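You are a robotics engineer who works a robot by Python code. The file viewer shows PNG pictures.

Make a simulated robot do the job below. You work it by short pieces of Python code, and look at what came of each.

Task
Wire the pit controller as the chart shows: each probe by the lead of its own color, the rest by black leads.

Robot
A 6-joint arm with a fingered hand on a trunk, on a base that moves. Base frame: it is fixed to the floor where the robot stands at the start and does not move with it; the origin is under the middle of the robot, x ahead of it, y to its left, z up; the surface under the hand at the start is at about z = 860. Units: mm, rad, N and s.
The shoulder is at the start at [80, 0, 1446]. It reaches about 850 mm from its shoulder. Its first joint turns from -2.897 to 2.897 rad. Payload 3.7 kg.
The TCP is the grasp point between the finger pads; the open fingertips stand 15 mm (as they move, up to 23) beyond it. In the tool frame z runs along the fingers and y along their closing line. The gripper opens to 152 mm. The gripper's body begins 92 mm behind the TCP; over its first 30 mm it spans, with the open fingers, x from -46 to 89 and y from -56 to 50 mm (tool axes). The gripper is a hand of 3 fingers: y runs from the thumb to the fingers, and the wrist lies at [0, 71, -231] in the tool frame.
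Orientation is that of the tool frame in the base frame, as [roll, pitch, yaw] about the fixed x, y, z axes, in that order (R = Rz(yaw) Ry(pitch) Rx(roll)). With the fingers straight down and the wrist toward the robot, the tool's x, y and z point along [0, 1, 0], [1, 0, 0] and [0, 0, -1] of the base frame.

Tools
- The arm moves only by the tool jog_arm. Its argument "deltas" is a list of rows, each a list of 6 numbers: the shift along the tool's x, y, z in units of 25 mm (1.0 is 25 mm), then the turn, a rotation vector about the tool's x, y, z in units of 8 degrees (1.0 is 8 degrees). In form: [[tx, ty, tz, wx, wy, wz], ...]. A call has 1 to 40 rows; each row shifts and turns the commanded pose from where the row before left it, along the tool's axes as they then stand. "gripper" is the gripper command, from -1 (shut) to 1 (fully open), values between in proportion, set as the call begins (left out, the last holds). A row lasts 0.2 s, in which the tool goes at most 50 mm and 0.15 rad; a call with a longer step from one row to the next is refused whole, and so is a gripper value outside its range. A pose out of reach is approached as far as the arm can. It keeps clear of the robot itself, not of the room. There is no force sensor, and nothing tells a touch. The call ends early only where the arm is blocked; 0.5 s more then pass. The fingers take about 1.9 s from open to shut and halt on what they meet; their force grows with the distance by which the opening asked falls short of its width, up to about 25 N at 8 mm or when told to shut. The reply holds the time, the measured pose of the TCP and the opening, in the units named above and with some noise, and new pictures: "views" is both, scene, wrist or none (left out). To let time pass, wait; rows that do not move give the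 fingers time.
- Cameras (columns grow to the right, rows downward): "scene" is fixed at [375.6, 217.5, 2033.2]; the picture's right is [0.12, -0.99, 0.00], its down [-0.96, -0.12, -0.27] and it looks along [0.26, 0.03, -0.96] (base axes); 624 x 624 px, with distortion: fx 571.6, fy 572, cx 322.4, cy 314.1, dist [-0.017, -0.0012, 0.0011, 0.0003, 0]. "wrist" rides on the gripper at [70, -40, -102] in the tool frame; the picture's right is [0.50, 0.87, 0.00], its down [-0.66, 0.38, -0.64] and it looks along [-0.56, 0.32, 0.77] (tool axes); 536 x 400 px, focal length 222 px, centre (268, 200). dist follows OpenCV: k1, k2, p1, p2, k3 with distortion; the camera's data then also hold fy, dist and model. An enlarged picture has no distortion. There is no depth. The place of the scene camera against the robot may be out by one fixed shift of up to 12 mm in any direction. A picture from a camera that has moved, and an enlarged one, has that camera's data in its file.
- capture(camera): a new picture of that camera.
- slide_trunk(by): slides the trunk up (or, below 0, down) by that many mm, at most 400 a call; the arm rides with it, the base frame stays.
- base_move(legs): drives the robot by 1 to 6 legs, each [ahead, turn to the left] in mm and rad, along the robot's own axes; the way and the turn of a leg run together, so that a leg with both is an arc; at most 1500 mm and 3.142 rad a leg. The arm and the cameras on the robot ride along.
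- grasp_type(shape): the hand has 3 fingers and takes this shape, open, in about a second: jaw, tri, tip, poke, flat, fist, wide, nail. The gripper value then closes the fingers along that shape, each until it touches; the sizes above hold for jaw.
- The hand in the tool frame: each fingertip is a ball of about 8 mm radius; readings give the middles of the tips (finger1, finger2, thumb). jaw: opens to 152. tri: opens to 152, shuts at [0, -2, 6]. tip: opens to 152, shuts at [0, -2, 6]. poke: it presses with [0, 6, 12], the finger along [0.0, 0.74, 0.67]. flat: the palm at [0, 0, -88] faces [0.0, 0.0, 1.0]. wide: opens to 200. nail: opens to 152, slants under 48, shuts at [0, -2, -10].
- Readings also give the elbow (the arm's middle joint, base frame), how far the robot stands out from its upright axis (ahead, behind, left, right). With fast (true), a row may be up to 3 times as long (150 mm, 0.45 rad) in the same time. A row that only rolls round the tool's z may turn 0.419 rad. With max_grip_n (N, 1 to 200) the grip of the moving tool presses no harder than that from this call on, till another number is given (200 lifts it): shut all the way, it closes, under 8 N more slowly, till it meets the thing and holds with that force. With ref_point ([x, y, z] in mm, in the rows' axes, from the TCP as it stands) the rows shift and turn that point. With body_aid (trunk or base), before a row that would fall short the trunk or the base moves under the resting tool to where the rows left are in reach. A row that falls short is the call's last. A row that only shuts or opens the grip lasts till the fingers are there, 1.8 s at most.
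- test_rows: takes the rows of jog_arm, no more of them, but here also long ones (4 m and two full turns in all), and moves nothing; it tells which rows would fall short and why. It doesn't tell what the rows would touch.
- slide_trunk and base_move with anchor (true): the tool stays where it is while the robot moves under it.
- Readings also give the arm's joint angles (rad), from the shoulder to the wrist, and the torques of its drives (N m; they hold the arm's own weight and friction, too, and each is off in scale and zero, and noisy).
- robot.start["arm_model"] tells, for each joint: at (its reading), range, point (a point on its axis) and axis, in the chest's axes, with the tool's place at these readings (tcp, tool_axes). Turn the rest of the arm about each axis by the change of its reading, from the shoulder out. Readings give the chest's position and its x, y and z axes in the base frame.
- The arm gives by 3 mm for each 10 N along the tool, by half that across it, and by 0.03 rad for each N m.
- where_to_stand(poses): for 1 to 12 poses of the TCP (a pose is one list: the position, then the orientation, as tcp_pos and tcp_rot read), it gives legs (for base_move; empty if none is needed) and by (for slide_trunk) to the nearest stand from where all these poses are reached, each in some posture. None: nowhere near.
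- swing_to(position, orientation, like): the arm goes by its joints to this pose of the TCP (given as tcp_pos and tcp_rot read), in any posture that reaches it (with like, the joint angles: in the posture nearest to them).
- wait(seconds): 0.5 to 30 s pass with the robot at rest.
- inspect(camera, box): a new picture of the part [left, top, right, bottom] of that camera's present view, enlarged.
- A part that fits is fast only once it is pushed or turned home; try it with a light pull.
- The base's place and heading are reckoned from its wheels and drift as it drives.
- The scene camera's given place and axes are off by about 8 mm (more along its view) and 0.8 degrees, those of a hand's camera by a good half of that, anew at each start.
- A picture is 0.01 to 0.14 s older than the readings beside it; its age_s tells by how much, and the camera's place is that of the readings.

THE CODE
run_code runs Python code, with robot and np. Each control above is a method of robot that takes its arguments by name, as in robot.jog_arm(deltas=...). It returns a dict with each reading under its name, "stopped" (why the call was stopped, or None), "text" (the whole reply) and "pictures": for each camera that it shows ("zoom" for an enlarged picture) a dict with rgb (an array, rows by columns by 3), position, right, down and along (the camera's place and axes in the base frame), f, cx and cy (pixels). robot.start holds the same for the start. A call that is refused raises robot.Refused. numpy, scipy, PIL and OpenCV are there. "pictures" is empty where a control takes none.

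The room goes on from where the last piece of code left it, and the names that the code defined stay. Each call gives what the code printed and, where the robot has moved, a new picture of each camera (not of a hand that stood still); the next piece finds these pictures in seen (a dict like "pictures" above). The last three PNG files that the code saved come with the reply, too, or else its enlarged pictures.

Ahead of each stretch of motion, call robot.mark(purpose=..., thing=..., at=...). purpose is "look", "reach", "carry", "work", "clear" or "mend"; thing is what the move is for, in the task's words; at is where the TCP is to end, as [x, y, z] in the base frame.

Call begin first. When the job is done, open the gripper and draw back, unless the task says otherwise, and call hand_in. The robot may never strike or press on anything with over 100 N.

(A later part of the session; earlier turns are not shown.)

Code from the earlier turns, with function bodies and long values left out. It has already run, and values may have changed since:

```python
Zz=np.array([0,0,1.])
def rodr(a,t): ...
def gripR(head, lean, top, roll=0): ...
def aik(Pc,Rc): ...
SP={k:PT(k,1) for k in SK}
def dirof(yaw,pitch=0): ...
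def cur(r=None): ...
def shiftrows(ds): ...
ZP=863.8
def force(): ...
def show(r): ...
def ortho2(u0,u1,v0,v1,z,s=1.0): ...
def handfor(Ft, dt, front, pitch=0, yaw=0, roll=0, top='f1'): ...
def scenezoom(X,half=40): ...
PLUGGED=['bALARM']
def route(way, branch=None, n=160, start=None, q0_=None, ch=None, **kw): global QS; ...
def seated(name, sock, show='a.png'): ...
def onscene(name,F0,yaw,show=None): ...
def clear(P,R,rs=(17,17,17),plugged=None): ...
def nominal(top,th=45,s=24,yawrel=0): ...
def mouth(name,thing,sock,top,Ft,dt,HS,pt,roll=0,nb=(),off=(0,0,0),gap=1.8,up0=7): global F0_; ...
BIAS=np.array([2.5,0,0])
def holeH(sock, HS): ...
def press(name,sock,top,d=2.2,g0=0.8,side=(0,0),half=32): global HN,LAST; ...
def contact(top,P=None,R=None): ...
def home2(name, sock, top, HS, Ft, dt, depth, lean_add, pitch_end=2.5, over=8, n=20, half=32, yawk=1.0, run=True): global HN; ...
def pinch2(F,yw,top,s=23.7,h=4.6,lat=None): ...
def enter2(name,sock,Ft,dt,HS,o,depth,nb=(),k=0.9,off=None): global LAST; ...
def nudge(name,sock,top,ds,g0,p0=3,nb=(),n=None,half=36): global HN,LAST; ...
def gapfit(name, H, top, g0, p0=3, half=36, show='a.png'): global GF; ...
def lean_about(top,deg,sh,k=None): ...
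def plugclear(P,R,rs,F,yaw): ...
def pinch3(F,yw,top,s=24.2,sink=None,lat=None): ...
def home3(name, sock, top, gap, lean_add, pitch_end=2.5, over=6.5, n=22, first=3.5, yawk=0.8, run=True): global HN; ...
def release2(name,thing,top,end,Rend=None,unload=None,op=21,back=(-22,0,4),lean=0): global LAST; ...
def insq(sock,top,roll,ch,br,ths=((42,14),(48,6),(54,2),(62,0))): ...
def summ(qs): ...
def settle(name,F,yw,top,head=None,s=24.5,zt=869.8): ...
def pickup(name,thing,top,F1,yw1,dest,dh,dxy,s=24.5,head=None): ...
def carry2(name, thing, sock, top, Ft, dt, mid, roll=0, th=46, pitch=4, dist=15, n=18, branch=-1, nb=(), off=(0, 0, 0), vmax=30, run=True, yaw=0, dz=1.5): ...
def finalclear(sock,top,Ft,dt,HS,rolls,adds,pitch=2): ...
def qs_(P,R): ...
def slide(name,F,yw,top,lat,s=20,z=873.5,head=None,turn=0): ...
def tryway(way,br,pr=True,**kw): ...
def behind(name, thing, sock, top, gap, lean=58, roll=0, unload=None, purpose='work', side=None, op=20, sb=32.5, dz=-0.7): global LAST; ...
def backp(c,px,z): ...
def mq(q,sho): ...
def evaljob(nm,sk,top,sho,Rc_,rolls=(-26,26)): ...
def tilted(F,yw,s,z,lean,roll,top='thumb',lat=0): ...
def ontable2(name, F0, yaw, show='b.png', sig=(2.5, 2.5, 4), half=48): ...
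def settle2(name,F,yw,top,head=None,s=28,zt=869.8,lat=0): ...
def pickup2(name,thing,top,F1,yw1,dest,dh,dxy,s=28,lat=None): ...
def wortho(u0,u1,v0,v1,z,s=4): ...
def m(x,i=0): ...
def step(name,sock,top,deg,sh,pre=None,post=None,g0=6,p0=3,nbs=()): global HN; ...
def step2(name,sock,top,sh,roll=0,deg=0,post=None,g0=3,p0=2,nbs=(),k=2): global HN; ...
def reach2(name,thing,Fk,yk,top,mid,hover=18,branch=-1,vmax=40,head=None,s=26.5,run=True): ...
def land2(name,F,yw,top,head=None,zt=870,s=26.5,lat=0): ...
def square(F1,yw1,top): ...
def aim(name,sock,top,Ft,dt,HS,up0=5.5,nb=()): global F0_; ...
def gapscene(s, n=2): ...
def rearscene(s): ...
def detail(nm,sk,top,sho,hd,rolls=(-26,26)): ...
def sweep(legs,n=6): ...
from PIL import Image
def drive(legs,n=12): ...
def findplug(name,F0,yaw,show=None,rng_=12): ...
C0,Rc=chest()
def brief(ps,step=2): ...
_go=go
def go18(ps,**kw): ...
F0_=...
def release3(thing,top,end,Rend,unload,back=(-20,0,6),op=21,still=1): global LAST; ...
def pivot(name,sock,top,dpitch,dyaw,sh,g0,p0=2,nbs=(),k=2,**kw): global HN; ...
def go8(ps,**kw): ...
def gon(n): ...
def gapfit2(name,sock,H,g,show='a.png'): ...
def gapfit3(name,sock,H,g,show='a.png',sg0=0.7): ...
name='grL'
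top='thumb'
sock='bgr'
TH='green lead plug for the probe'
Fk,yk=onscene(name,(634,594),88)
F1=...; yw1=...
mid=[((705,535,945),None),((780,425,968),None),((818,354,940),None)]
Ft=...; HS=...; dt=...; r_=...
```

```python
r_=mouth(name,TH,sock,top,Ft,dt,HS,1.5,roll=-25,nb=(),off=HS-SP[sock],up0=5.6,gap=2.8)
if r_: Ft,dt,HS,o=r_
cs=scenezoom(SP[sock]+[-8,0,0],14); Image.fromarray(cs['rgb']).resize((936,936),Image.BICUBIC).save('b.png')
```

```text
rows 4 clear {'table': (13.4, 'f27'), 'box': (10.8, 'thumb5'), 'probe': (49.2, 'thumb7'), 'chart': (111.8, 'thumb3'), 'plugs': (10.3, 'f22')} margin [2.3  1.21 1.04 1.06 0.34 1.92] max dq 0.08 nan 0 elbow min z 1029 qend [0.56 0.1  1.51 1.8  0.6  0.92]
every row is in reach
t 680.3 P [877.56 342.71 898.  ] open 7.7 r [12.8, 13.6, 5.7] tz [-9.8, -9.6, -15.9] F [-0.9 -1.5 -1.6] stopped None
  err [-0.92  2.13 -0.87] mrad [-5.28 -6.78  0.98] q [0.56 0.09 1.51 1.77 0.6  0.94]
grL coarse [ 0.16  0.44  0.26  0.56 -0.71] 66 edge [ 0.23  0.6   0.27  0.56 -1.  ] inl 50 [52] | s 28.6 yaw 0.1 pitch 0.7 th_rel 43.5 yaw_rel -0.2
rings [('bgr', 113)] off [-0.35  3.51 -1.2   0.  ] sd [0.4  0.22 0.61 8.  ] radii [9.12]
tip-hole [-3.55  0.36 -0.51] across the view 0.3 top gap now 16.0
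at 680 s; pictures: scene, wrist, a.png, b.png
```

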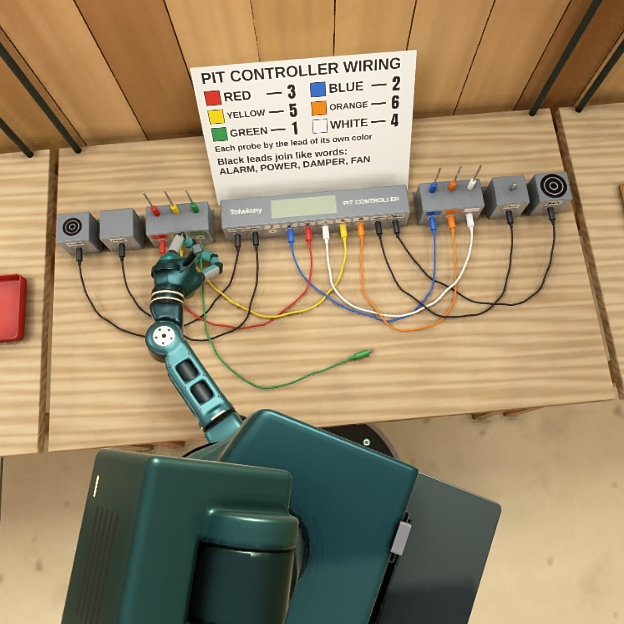

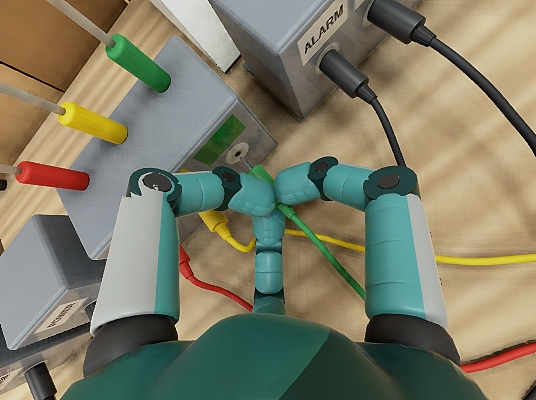

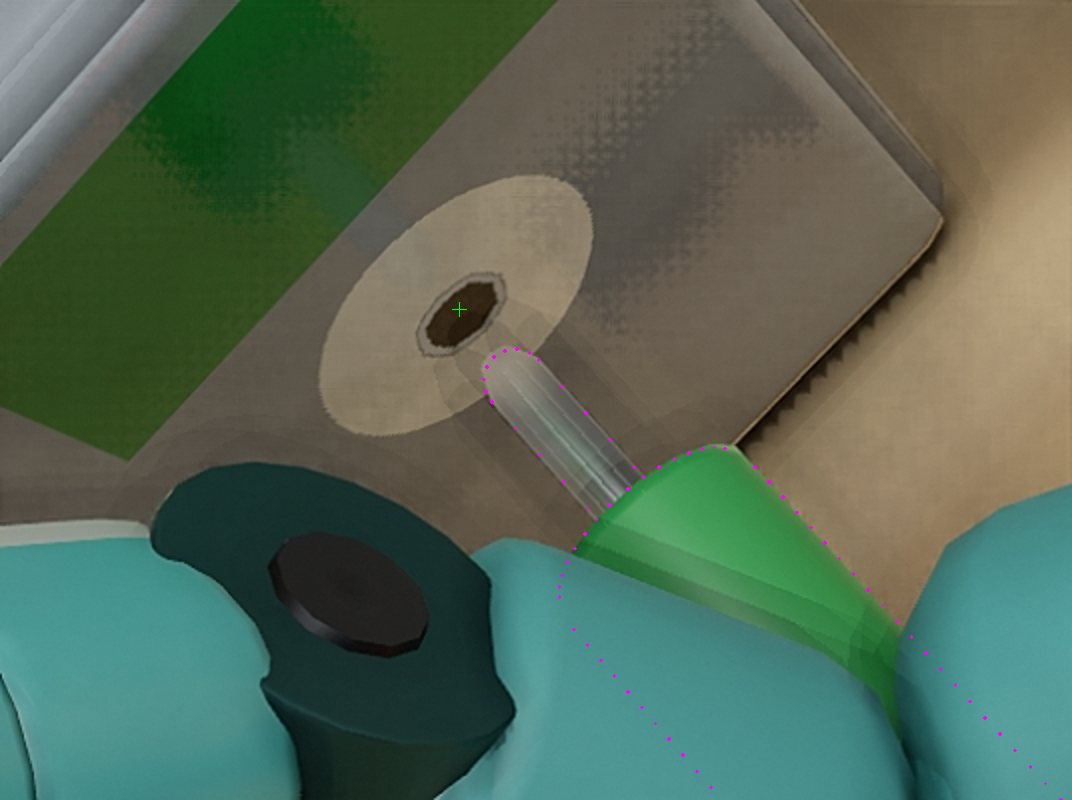

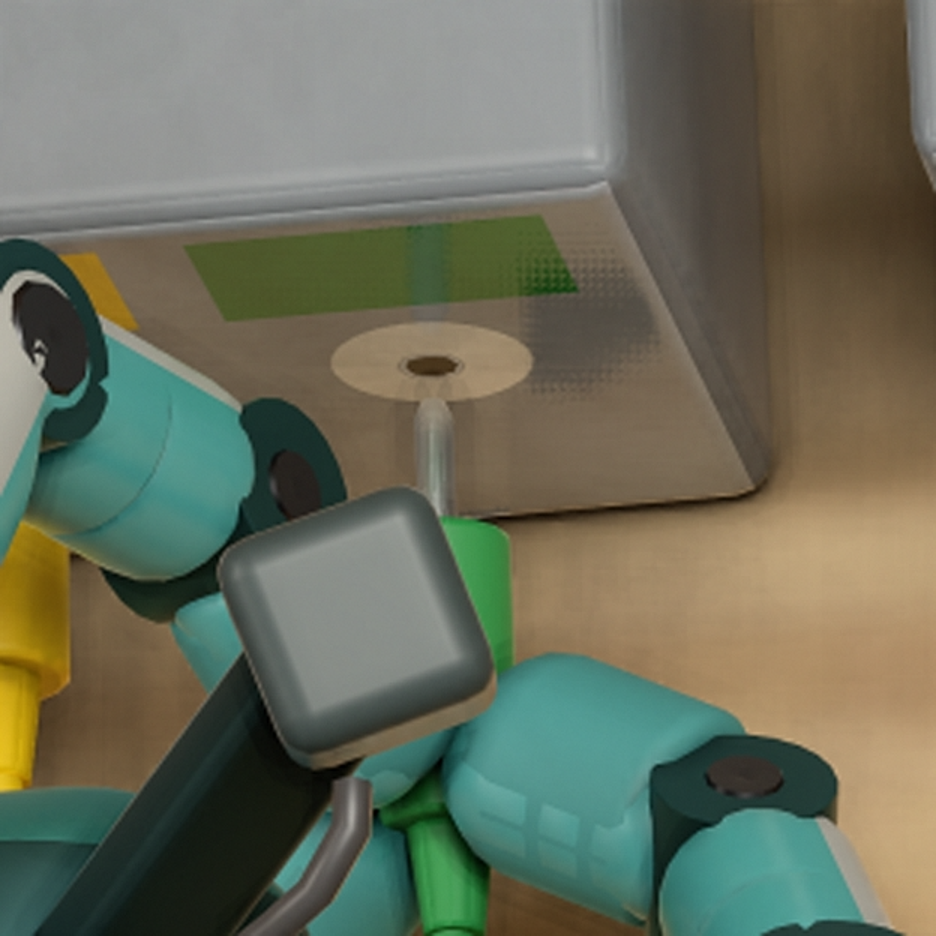

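```python
HN=HS; x=step(name,sock,top,0,[9.8,0,0.3],pre=[0,-0.2,0.3],g0=8,p0=1,nbs=('byel',))
```

```text
rows 3 clear {'table': (16.1, 'f23'), 'box': (2.6, 'thumb5'), 'probe': (40.6, 'thumb7'), 'chart': (104.8, 'thumb3'), 'plugs': (4.8, 'f22')} margin [2.29 1.25 1.07 1.09 0.35 2.05] max dq 0.02 nan 0 elbow min z 1031 qend [0.57 0.12 1.47 1.77 0.59 0.95]
every row is in reach
t 681.2 P [884.4  341.02 898.58] open 7.7 r [12.8, 13.6, 5.7] tz [-9.8, -9.6, -15.9] F [-2.8 -0.6 -3.9] stopped None
  err [-2.95 -1.49 -0.03] mrad [-2.22  1.94 -0.61] q [0.57 0.11 1.48 1.77 0.59 0.95]
dF [-1.89  0.89 -2.23]
ring inl 98 r 9.32 moved [ 0.87 -0.92 -0.48]
grL gap 9.5 yaw 0.6 pitch 2.3 43 [44] tips [[-28.3, -9.1, 12.1], [-29.3, 11.3, 1.3], [-23.8, 7.0, 18.0]] top gap 8.5 lean 49.5
tcp-hole [-27.16  -0.44   3.17] neighbours now [(8.9, 'f23')] at flush [(3.5, 'f24')]
at 681 s; pictures: scene, wrist, a.png
```

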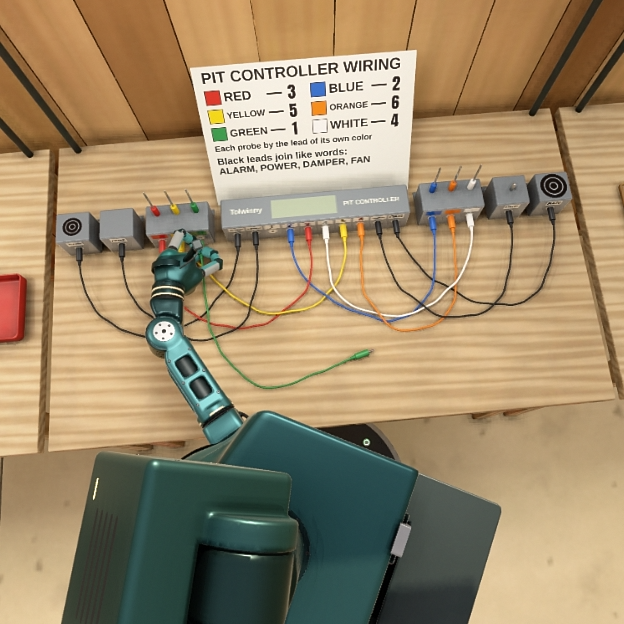

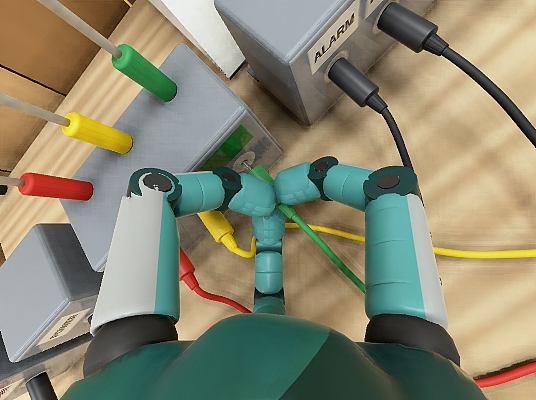

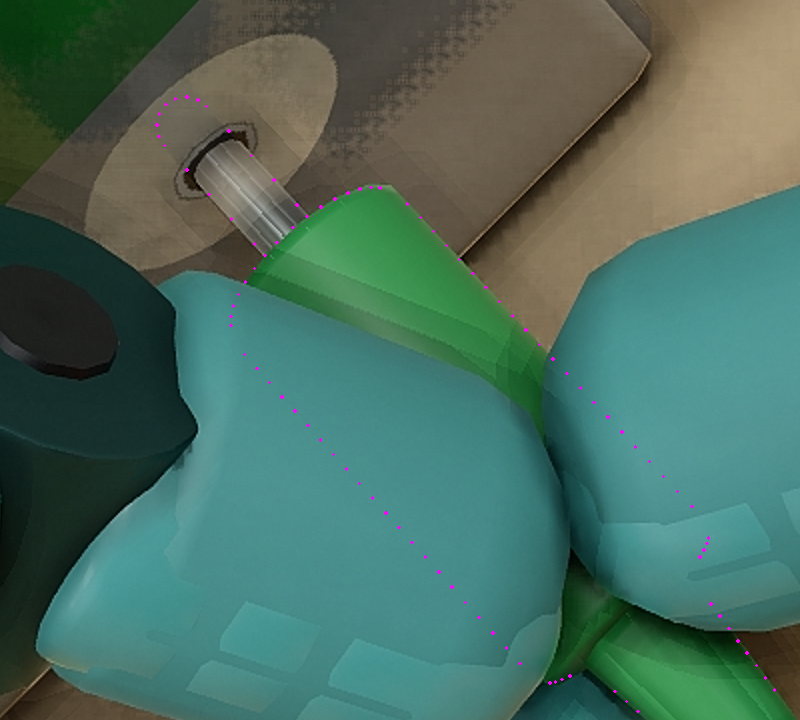

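```python
go=go18
try: x=step(name,sock,top,4.5,[4.5,0.2,1.3],g0=6,p0=2,nbs=('byel',))
finally: go=_go
```

```text
rows 2 clear {'table': (14.5, 'f27'), 'box': (4.4, 'thumb4'), 'probe': (43.6, 'thumb7'), 'chart': (105.3, 'thumb3'), 'plugs': (5.6, 'f23')} margin [2.28 1.25 1.09 1.09 0.37 1.85] max dq 0.11 nan 0 elbow min z 1033 qend [0.59 0.1  1.44 1.56 0.53 1.15]
every row is in reach
t 682.0 P [888.04 341.32 898.52] open 7.1 r [12.8, 13.6, 5.7] tz [-9.8, -9.6, -15.9] F [-7.6 -1.5 -3.5] stopped None
  err [-0.63  0.06 -1.44] mrad [ 3.68  6.02 -6.32] q [0.58 0.1  1.44 1.58 0.54 1.14]
dF [-6.68  0.02 -1.85]
ring inl 76 r 9.18 moved [1.79 0.32 0.23]
grL gap 6.6 yaw 1.1 pitch 3.9 43 [44] tips [[-27.9, -9.2, 11.9], [-28.9, 11.1, 1.2], [-24.0, 6.9, 18.0]] top gap 8.0 lean 52.9
tcp-hole [-23.82  -0.45   2.89] neighbours now [(8.2, 'f23')] at flush [(4.8, 'f24')]
at 682 s; pictures: scene, wrist, a.png
```

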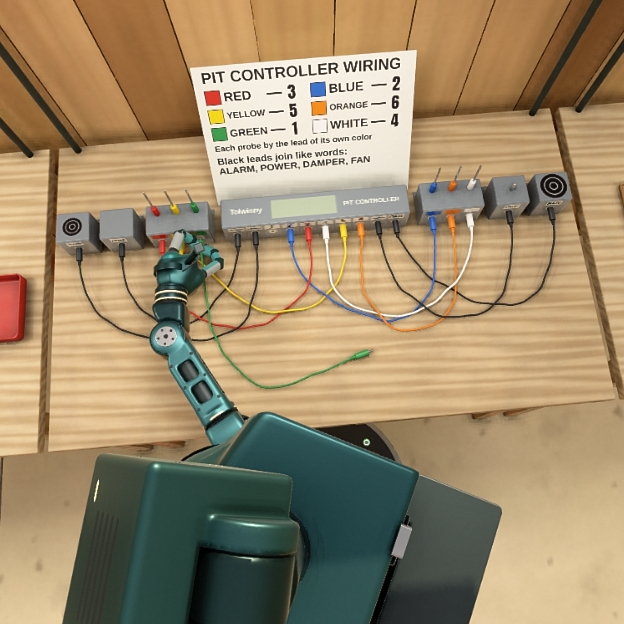

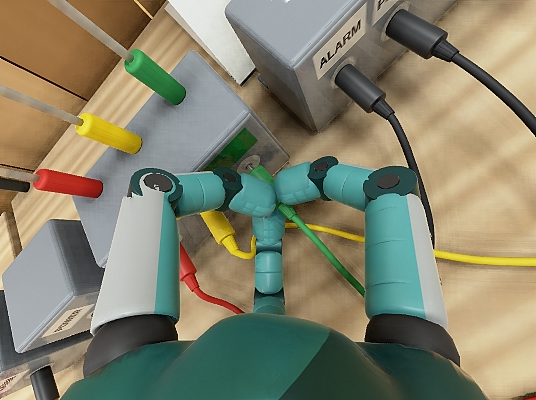

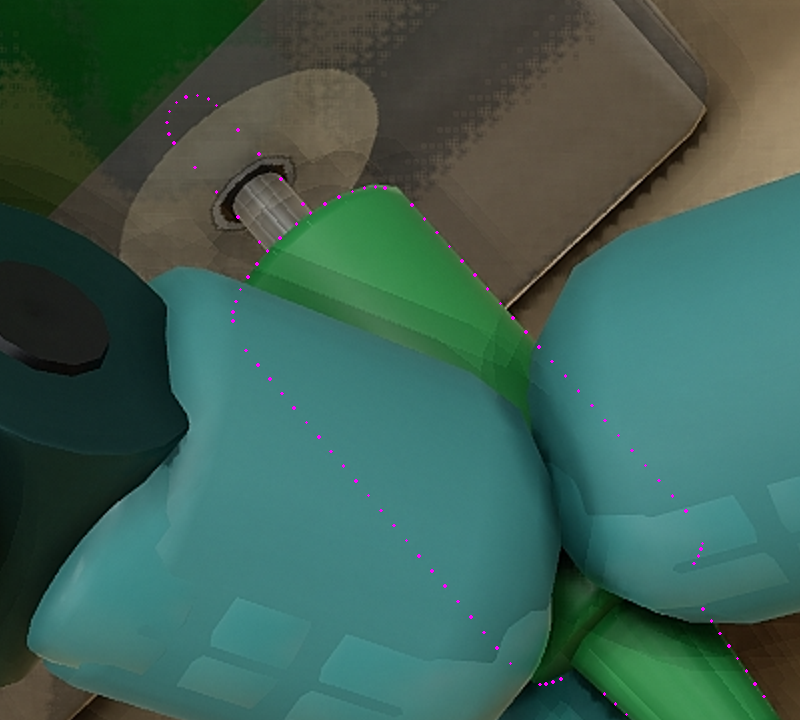

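```python
x=step2(name,sock,top,[0.8,0.6,2.3],deg=1,post=[5,0,0.2],g0=3,p0=1,nbs=('byel',),k=1)
```

```text
rows 2 clear {'table': (13.5, 'f27'), 'box': (-0.3, 'thumb4'), 'probe': (39.9, 'thumb7'), 'chart': (101.2, 'thumb3'), 'plugs': (2.5, 'f24')} margin [2.27 1.25 1.13 1.29 0.42 1.82] max dq 0.04 nan 0 elbow min z 1033 qend [0.59 0.11 1.42 1.53 0.52 1.19]
every row is in reach
t 682.9 P [890.76 341.08 900.22] open 6.8 r [13.3, 13.6, 4.0] tz [-9.1, -9.6, -16.3] F [-12.7  -0.7  -4.5] stopped None
  err [-3.02 -0.85 -0.82] mrad [-5.15  1.58  4.04] q [0.59 0.1  1.44 1.54 0.52 1.16]
dF [-11.71   0.75  -2.88]
ring inl 71 r 9.27 moved [ 1.06 -0.35 -0.31]
grL gap 4.5 yaw 1.4 pitch -1.6 39 [42] tips [[-28.2, -9.4, 9.3], [-27.9, 11.4, -0.3], [-26.3, 5.5, 16.6]] top gap 6.6 lean 53.8
tcp-hole [-20.66  -0.34   4.9 ] neighbours now [(6.2, 'f23')] at flush [(3.5, 'f24')]
at 683 s; pictures: scene, wrist, a.png
```

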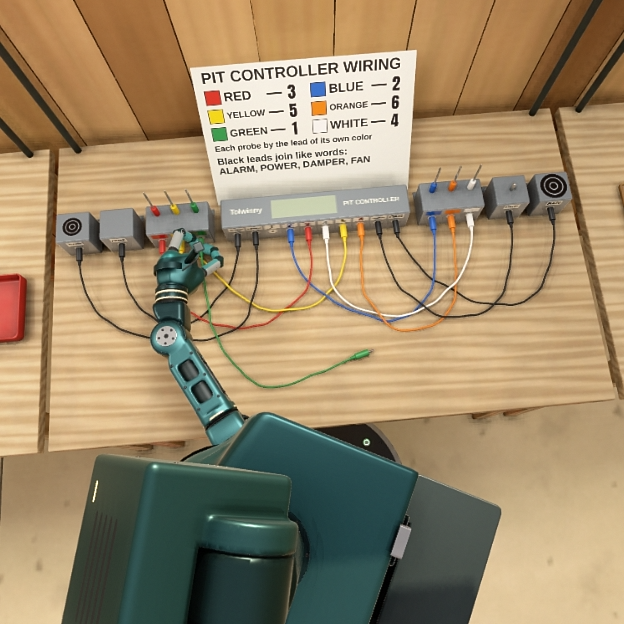

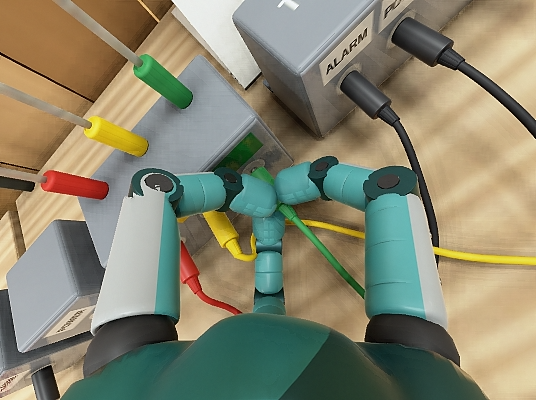

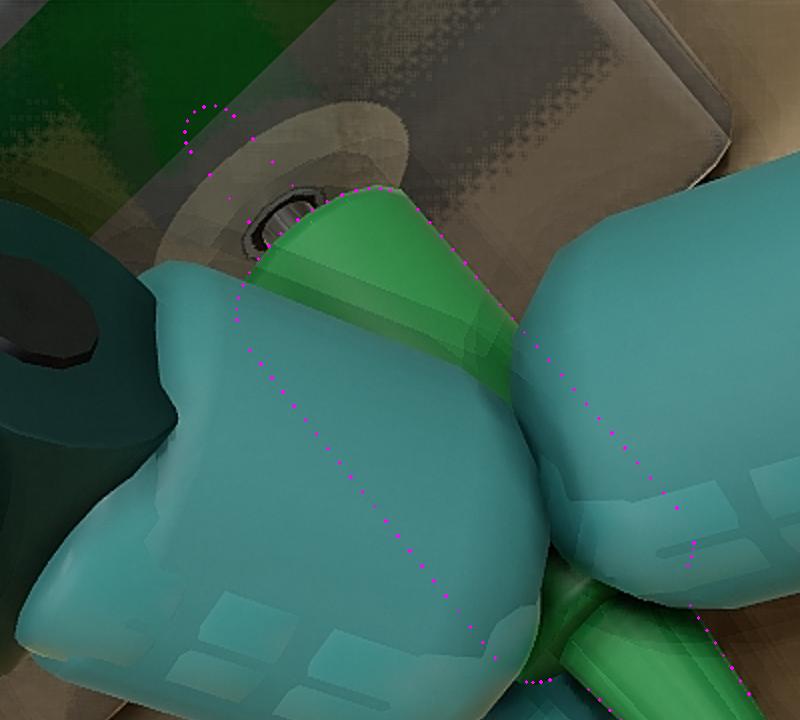

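```python
x=step2(name,sock,top,[0.8,1.0,-0.3],post=[3.6,0,0],g0=2,p0=0,nbs=('byel',),k=1)
x=gapfit3(name,sock,HN,max(0.3,x[0]),sg0=1.2,show='b.png')
```

```text
rows 2 clear {'table': (13.9, 'f27'), 'box': (-0.7, 'thumb4'), 'probe': (38.8, 'thumb7'), 'chart': (100.9, 'thumb3'), 'plugs': (2.7, 'f24')} margin [2.27 1.26 1.14 1.32 0.44 1.82] max dq 0.01 nan 0 elbow min z 1032 qend [0.59 0.12 1.41 1.53 0.52 1.18]
every row is in reach
t 683.7 P [896.07 340.63 901.09] open 6.8 r [13.3, 13.6, 4.0] tz [-9.1, -9.6, -16.3] F [-15.9  -1.6  -2.7] stopped None
  err [ 0.91 -1.45  1.16] mrad [-0.41  0.53 -0.67] q [0.59 0.12 1.42 1.54 0.52 1.17]
dF [-14.92  -0.12  -1.06]
ring inl 54 r 9.19 moved [ 2.38 -0.96  0.32]
grL gap 0.2 yaw 0.7 pitch -2.2 39 [42] tips [[-27.9, -9.5, 9.7], [-27.8, 11.3, 0.0], [-26.4, 5.4, 16.9]] top gap 2.1 lean 53.7
tcp-hole [-16.22   0.17   5.45] neighbours now [(2.9, 'f24')] at flush [(2.8, 'f24')]
[(39, 38.1, [0.4, -0.1, 2.5]), (38, 38.0, [0.6, 0.2, 1.1]), (39, 37.8, [0.1, 0.5, -1.5]), (41, 37.6, [0.4, -0.0, 1.8]), (40, 37.4, [0.2, 0.6, -2.5])]
at 684 s; pictures: scene, wrist, a.png, b.png
```

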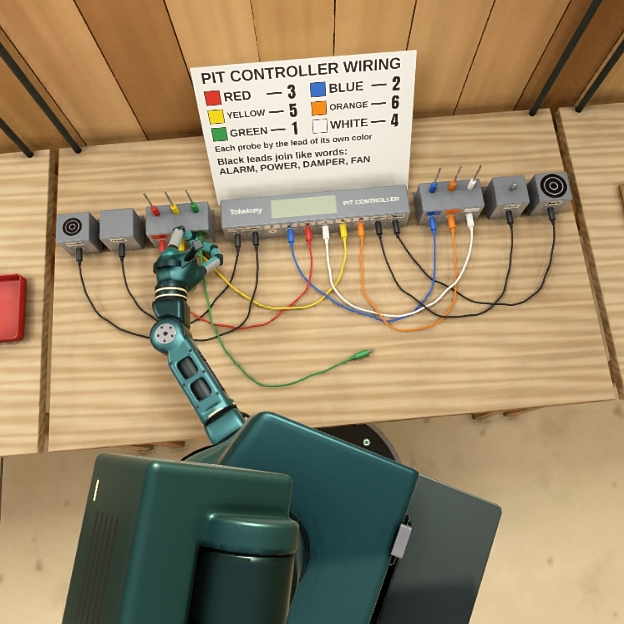

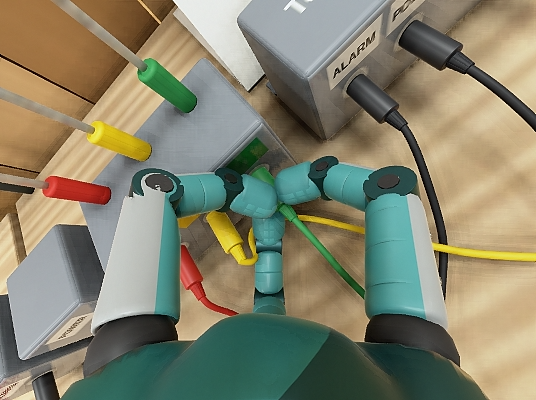

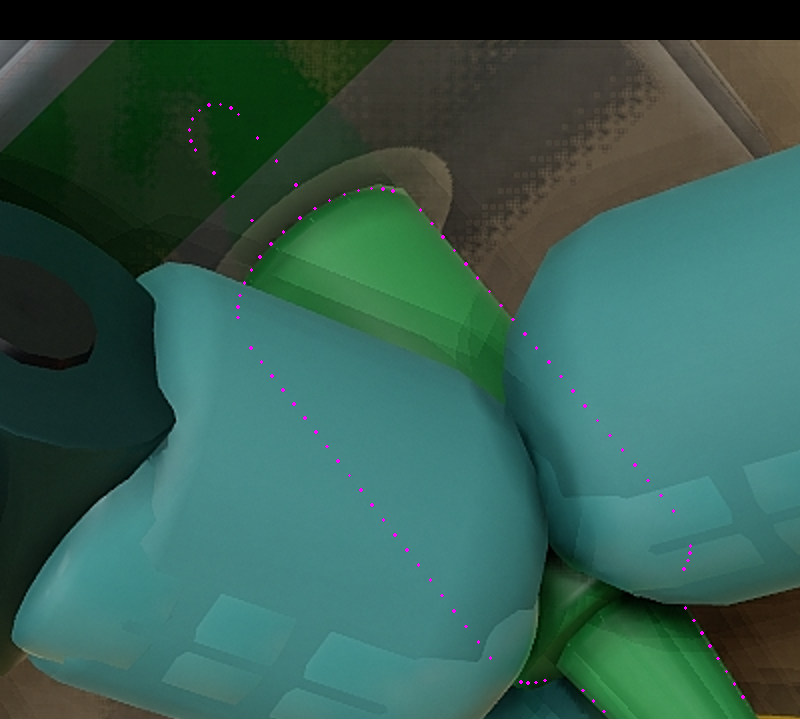

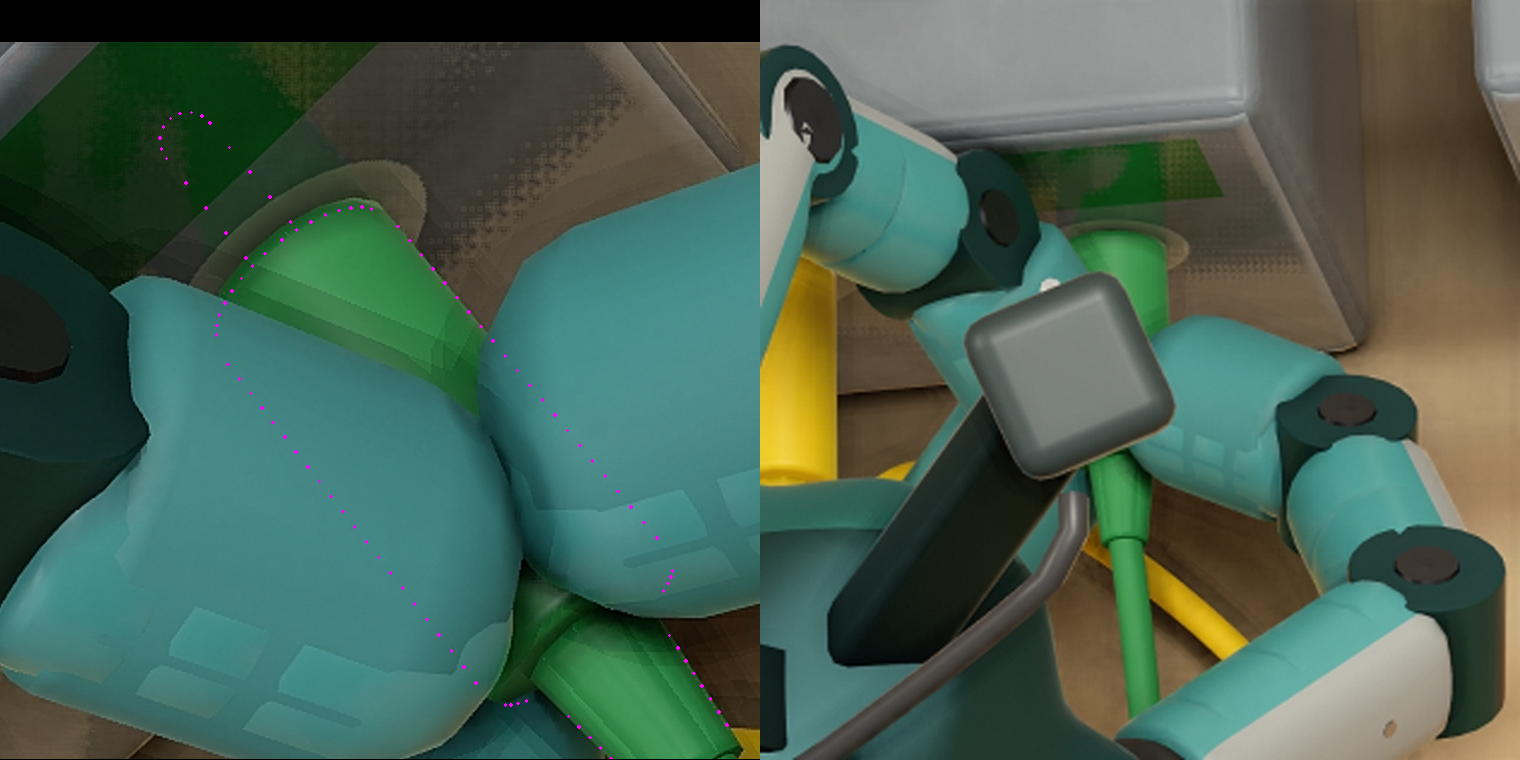

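```python
LAST=robot.jog_arm(deltas=shiftrows([[1.0,0,0]])); show(LAST); print('dF',force()-F0_, 'tcp-hole',cur()[0]-holeH(sock,HN-[1.5,0,0]))
release3(TH,top,[-62,-14,48],gripR(-6,50,top,-12),4.2,back=(-24,-3,2),op=21,still=0)
PLUGGED.append('bgr'); seated(name,sock); print([(s_,np.round(rearscene(s_)[0],1)) for s_ in ('bgr','byel','bred','cALARM')])
ortho2(500,930,-60,700,ZP,1.7).save('b.png')
```

```text
t 684.1 P [896.29 340.67 901.08] open 6.9 r [13.3, 13.6, 4.4] tz [-9.1, -9.6, -17.2] F [-17.4  -2.2  -2.2] stopped None
ring inl 56 r 9.18 moved [1.55 0.01 0.03]
dF [-16.42  -0.67  -0.54] tcp-hole [-16.06   0.2    5.41]
unload 4.2 dF [-4.72 -1.23 -1.73]
[(896, 341, 901, 54), (891, 340, 902, 54), (882, 339, 902, 54), (868, 337, 905, 54), (852, 334, 913, 53), (841, 331, 928, 52), (836, 328, 940, 52), (834, 327, 949, 51)]
rows 7 clear {'table': (14.5, 'f23'), 'box': (-10.4, 'thumb3'), 'probe': (33.4, 'thumb3'), 'chart': (93.5, 'thumb3'), 'plugs': (3.4, 'f22')} margin [2.27 1.09 0.74 1.06 0.25 1.83] max dq 0.1 nan 0 elbow min z 1026 qend [ 0.53 -0.06  1.83  1.8   0.71  1.06]
every row is in reach
t 686.3 P [835.47 330.21 949.  ] open 21.1 r [19.9, 17.9, 19.3] tz [-9.6, -9.6, -10.5] F [ 0.8  0.2 -0.4] stopped None
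  err [ 1.41  3.42 -0.46] mrad [ 7.77 -5.46  1.92] q [ 0.53 -0.07  1.83  1.79  0.71  1.08]
[('bgr', array([-0.3, -0.9,  1.3,  0.1,  0. ])), ('byel', array([-0.3, -1.1,  0.7,  0.1,  0. ])), ('bred', array([ 0.1, -0. ,  0.4,  0.2,  0.1])), ('cALARM', array([ 0.4, -1.8,  2.2,  0.1, -0. ]))]
at 686 s; pictures: scene, wrist, a.png, b.png
```

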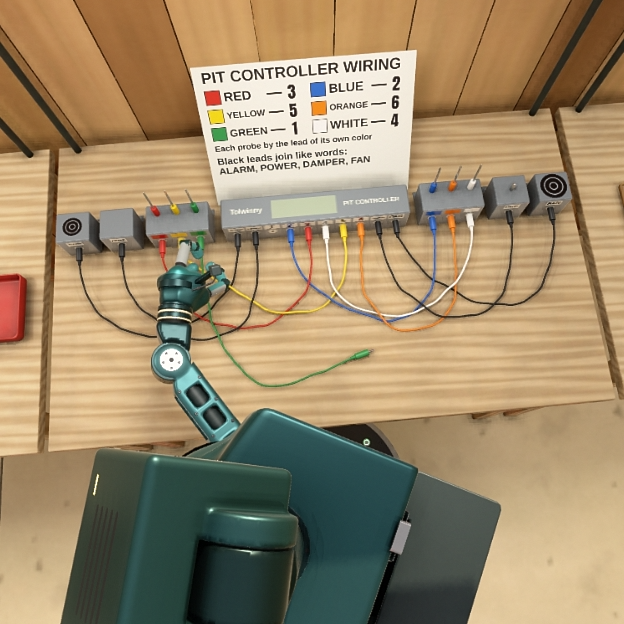

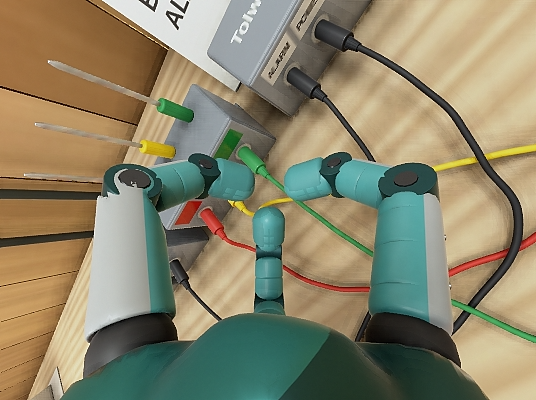

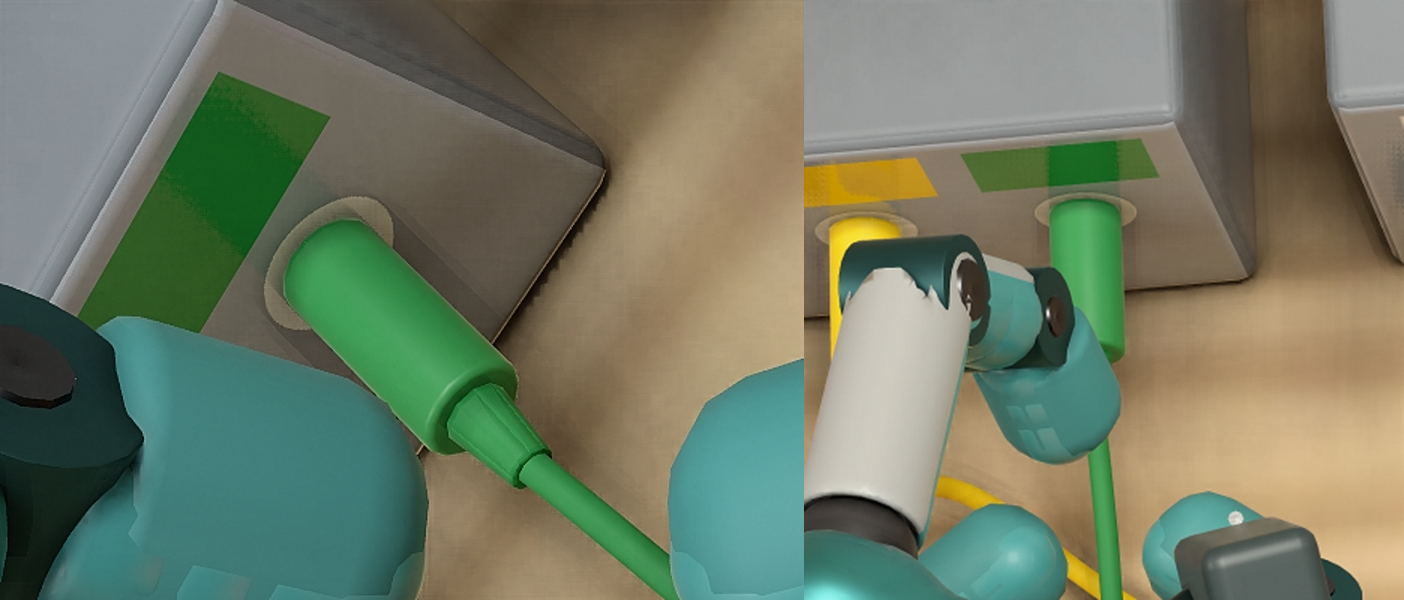

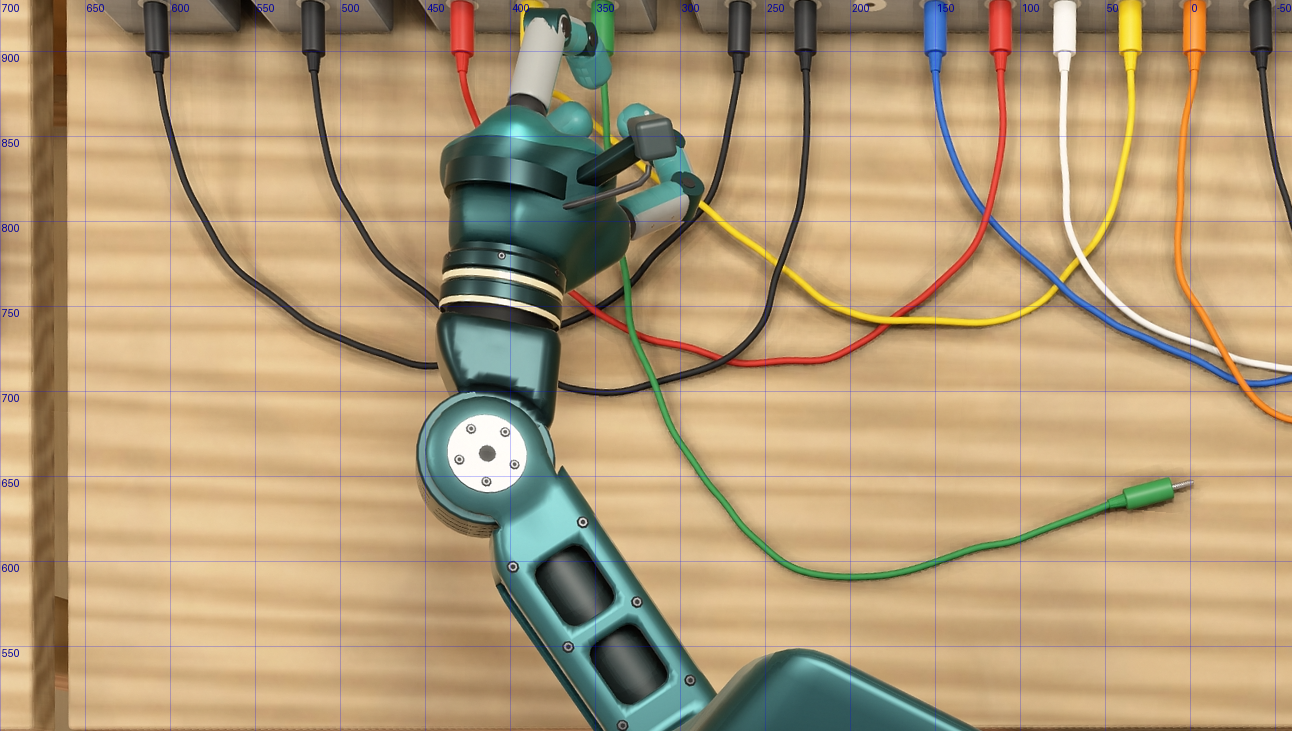

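```python
name='grR'; top='f1'; sock='c1'; TH='green lead plug for socket 1'
Fk,yk=onscene(name,(642,12),-75,show='a.png')
mid=[(815,240,958),(740,110,948)]
reach2(name,TH,Fk,yk,top,mid,run=False); print(np.round(QS[::16],2))
def tipsclear(P,R,rs,socks): return [plugclear(P,R,rs,SP[s_],0) for s_ in socks]
for roll in (-40,-32,-26,-18,0,18,26,32,40):
    for lean_ in (44,52):
        Fe,de=nominal(top,lean_,28.5,0); Pa,Ra=handfor(Fe,de,SP[sock]-BIAS,0,roll=roll,top=top); q_=min(aik(Rc.T@(Pa-C0),Rc.T@Ra),key=lambda x:x[4])
        print(roll,lean_,tipsclear(Pa,Ra,(5,13.5,13.5),('cPOWER','c2')),clear(Pa,Ra,(5,13.5,13.5))['table'],np.round(q_,2))
```

```text
grR scene [642.83  10.99 -75.85] [462] [287] edge [643.16  11.18 -75.19] 67 66
[(835, 330, 949, 51), (832, 308, 952, 58), (819, 252, 958, 58), (794, 190, 956, 48), (747, 119, 949, 38), (660, 54, 923, 32), (636, 25, 886, 30)]
rows 18 clear {'table': (20.6, 'f23'), 'box': (66.4, 'thumb0'), 'probe': (88.4, 'thumb3'), 'chart': (141.5, 'thumb3'), 'plugs': (56.7, 'f20')} margin [1.11 0.88 0.23 1.07 0.25 1.28] max dq 0.24 nan 0 elbow min z 1025 qend [ 1.76 -0.22  2.22  0.38 -1.53  1.63]
every row is in reach
[[ 0.52 -0.07  1.83  1.79  0.71  1.08]
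 [ 0.78 -0.23  1.89  1.46  0.16  1.26]
 [ 1.06 -0.28  1.99  1.18 -0.29  1.41]
 [ 1.24 -0.27  2.09  0.95 -0.67  1.52]
 [ 1.35 -0.23  2.19  0.76 -0.97  1.6 ]
 [ 1.41 -0.19  2.25  0.61 -1.2   1.66]
 [ 1.46 -0.16  2.29  0.5  -1.38  1.69]
 [ 1.5  -0.16  2.32  0.42 -1.49  1.71]
 [ 1.57 -0.19  2.34  0.37 -1.56  1.72]
 [ 1.65 -0.2   2.32  0.35 -1.59  1.72]]
-40 44 [(6.3, 'thumb1'), (11.8, 'f22')] (5.3, 'thumb7') [ 0.99  0.24  1.61 -0.11 -1.55  0.8 ]
-40 52 [(6.6, 'thumb1'), (10.3, 'f23')] (1.3, 'thumb7') [ 1.02  0.16  1.67 -0.08 -1.42  0.7 ]
-32 44 [(3.9, 'thumb2'), (8.2, 'f23')] (12.1, 'thumb7') [ 1.06  0.24  1.64  0.05 -1.58  0.78]
-32 52 [(4.4, 'thumb2'), (6.7, 'f23')] (7.6, 'thumb7') [ 1.09  0.16  1.7   0.08 -1.44  0.67]
-26 44 [(1.2, 'thumb4'), (5.0, 'f23')] (17.4, 'thumb7') [ 1.12  0.24  1.66  0.16 -1.59  0.76]
-26 52 [(2.6, 'thumb2'), (3.6, 'f23')] (12.6, 'thumb7') [ 1.14  0.16  1.71  0.2  -1.45  0.65]
-18 44 [(-2.1, 'thumb3'), (1.0, 'f23')] (21.6, 'thumb3') [ 1.19  0.25  1.66  0.32 -1.61  0.74]
-18 52 [(-0.9, 'thumb3'), (-0.3, 'f23')] (19.5, 'thumb7') [ 1.21  0.17  1.7   0.36 -1.47  0.63]
0 44 [(-5.8, 'thumb3'), (-5.7, 'f23')] (30.9, 'f23') [ 1.35  0.27  1.59  0.66 -1.64  0.69]
0 52 [(-6.1, 'thumb3'), (-6.0, 'f23')] (29.5, 'f23') [ 1.37  0.19  1.63  0.7  -1.51  0.57]
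18 44 [(0.9, 'thumb3'), (-2.0, 'f23')] (21.6, 'f23') [ 1.49  0.32  1.41  0.98 -1.67  0.62]
18 52 [(-0.4, 'thumb3'), (-0.9, 'f23')] (19.5, 'f27') [ 1.5   0.24  1.46  1.02 -1.55  0.51]
26 44 [(5.0, 'thumb3'), (1.3, 'f24')] (17.4, 'f27') [ 1.54  0.35  1.3   1.11 -1.68  0.58]
26 52 [(3.6, 'thumb3'), (2.7, 'f22')] (12.6, 'f27') [ 1.55  0.27  1.36  1.15 -1.57  0.48]
32 44 [(8.1, 'thumb3'), (4.0, 'f22')] (12.1, 'f27') [ 1.57  0.37  1.2   1.2  -1.7   0.54]
32 52 [(6.7, 'thumb3'), (4.5, 'f22')] (7.6, 'f27') [ 1.58  0.29  1.27  1.24 -1.59  0.45]
40 44 [(11.7, 'thumb2'), (6.4, 'f21')] (5.3, 'f27') [ 1.61  0.42  1.03  1.31 -1.72  0.48]
40 52 [(10.2, 'thumb3'), (6.7, 'f21')] (1.3, 'f27') [ 1.61  0.33  1.12  1.36 -1.62  0.4 ]
at 686 s; pictures: scene, wrist, a.png
```

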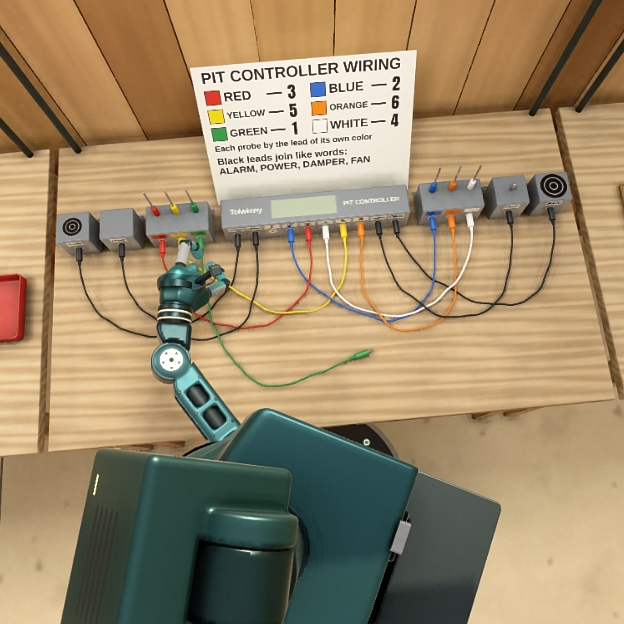

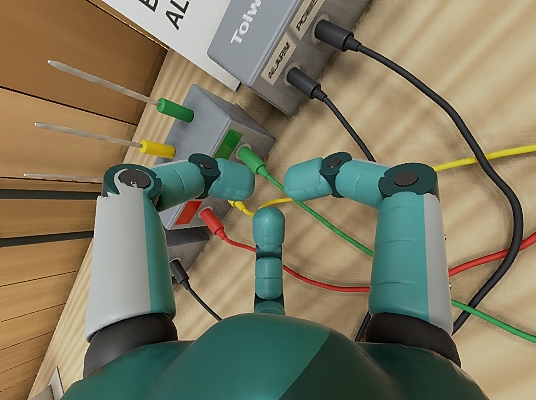

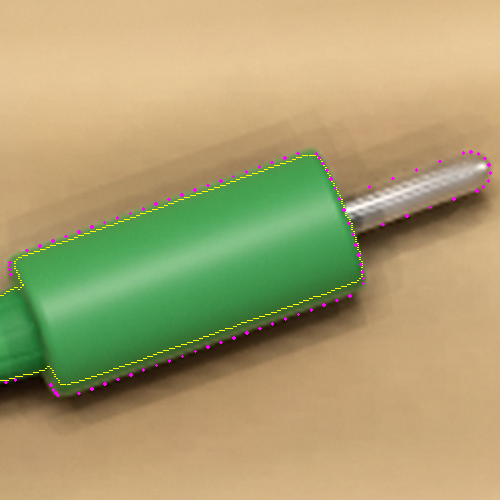

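```python
r_=reach2(name,TH,Fk,yk,top,mid,s=28,run=True)
if r_: F,yw=r_
```

```text
[(835, 330, 949, 51), (832, 308, 952, 58), (819, 252, 958, 58), (794, 190, 956, 48), (748, 119, 949, 38), (660, 55, 923, 32), (636, 27, 886, 30)]
rows 18 clear {'table': (20.6, 'f23'), 'box': (66.4, 'thumb0'), 'probe': (88.4, 'thumb3'), 'chart': (141.5, 'thumb3'), 'plugs': (56.7, 'f20')} margin [1.11 0.88 0.23 1.07 0.25 1.28] max dq 0.24 nan 0 elbow min z 1025 qend [ 1.75 -0.22  2.22  0.38 -1.52  1.63]
every row is in reach
t 690.6 P [632.79  24.15 888.85] open 25.2 r [22.5, 20.8, 21.8] tz [-10.5, -9.8, -9.5] F [ 1.4 -1.1 -1.6] stopped None
  err [-2.8  -2.45  2.84] mrad [-0.31  3.88 -6.31] q [ 1.76 -0.22  2.23  0.38 -1.53  1.63]
grR edge [639.98   8.41 -74.91 863.61] [61, 0] [61]
tips [[-2.9, -3.0, 909.2], [-30.6, -21.0, 892.5], [-31.1, 16.1, 891.5]]
at 691 s; pictures: scene, wrist, a.png
```

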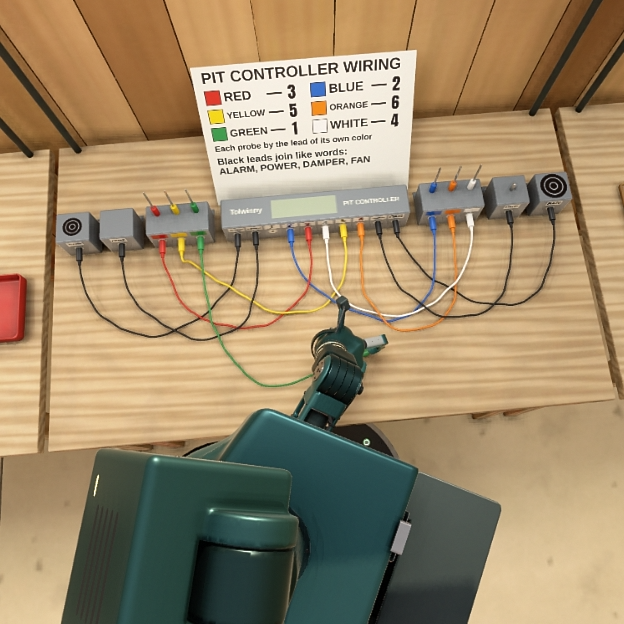

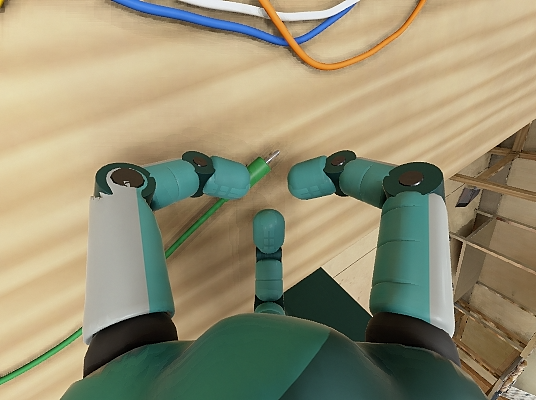

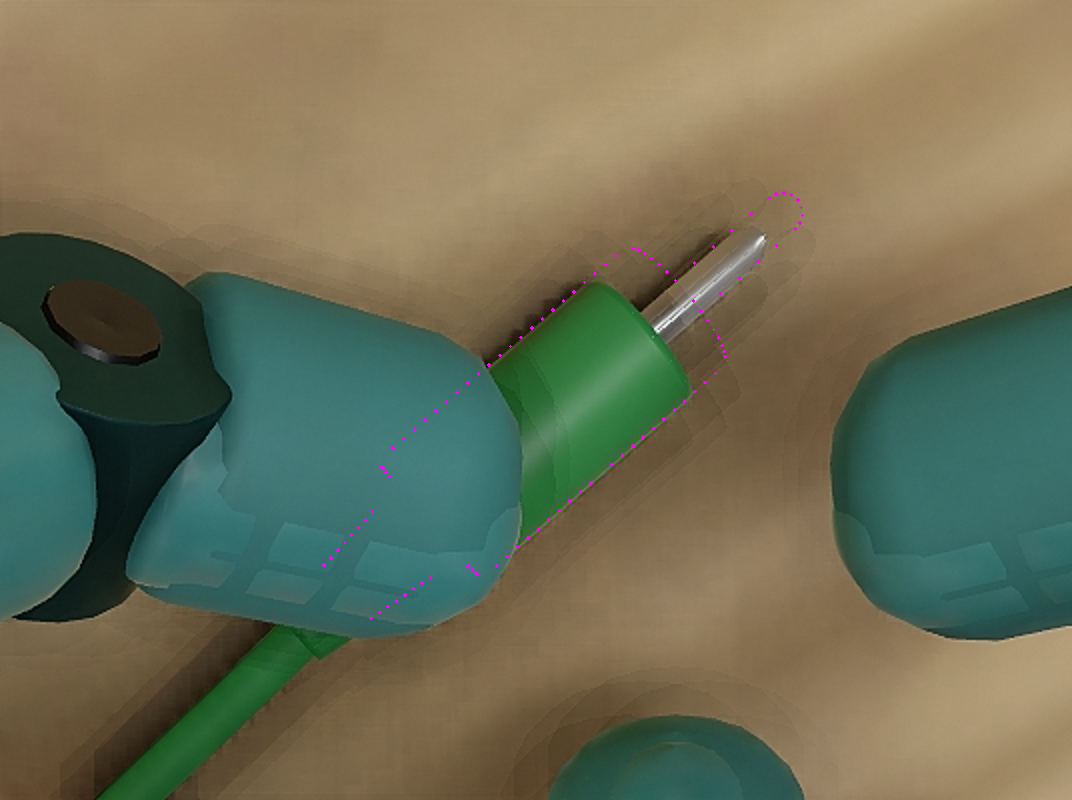

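```python
F,yw=ontable2(name,F-4.3*dirof(yw),yw,sig=(1.2,1.2,2),show='a.png')
F1,yw1=land2(name,F,yw,top,s=27.8); ok=square(F1,yw1,top)
```

```text
grR edge [638.8   12.27 -75.34 863.58] [56, 0] [58]
tips [[1.2, -2.9, 909.2], [-26.4, -21.1, 892.5], [-27.2, 16.1, 891.5]]
rows 3 clear {'table': (1.4, 'f23'), 'box': (192.2, 'cam'), 'probe': (305.1, 'cam'), 'chart': (276.8, 'cam'), 'plugs': (170.0, 'cam')} margin [1.1  0.91 0.33 2.48 0.47 1.37] max dq 0.04 nan 0 elbow min z 1027 qend [ 1.75 -0.24  2.16  0.38 -1.45  1.61]
every row is in reach
t 691.6 P [638.05  28.82 865.9 ] open 25.4 r [22.5, 20.2, 21.1] tz [-10.5, -9.9, -9.9] F [-1.4  1.7  3.2] stopped None
  err [ 3.24  1.31 -1.11] mrad [ 0.24 -4.54  3.85] q [ 1.74 -0.24  2.15  0.38 -1.44  1.6 ]
grR edge [641.75  12.89 -75.12 863.47] [75, 0] [78]
tips [[-2.2, 0.3, 886.2], [-30.1, -16.9, 869.3], [-30.2, 18.9, 869.4]]
square True -0.1
at 692 s; pictures: scene, wrist, a.png, b.png
```

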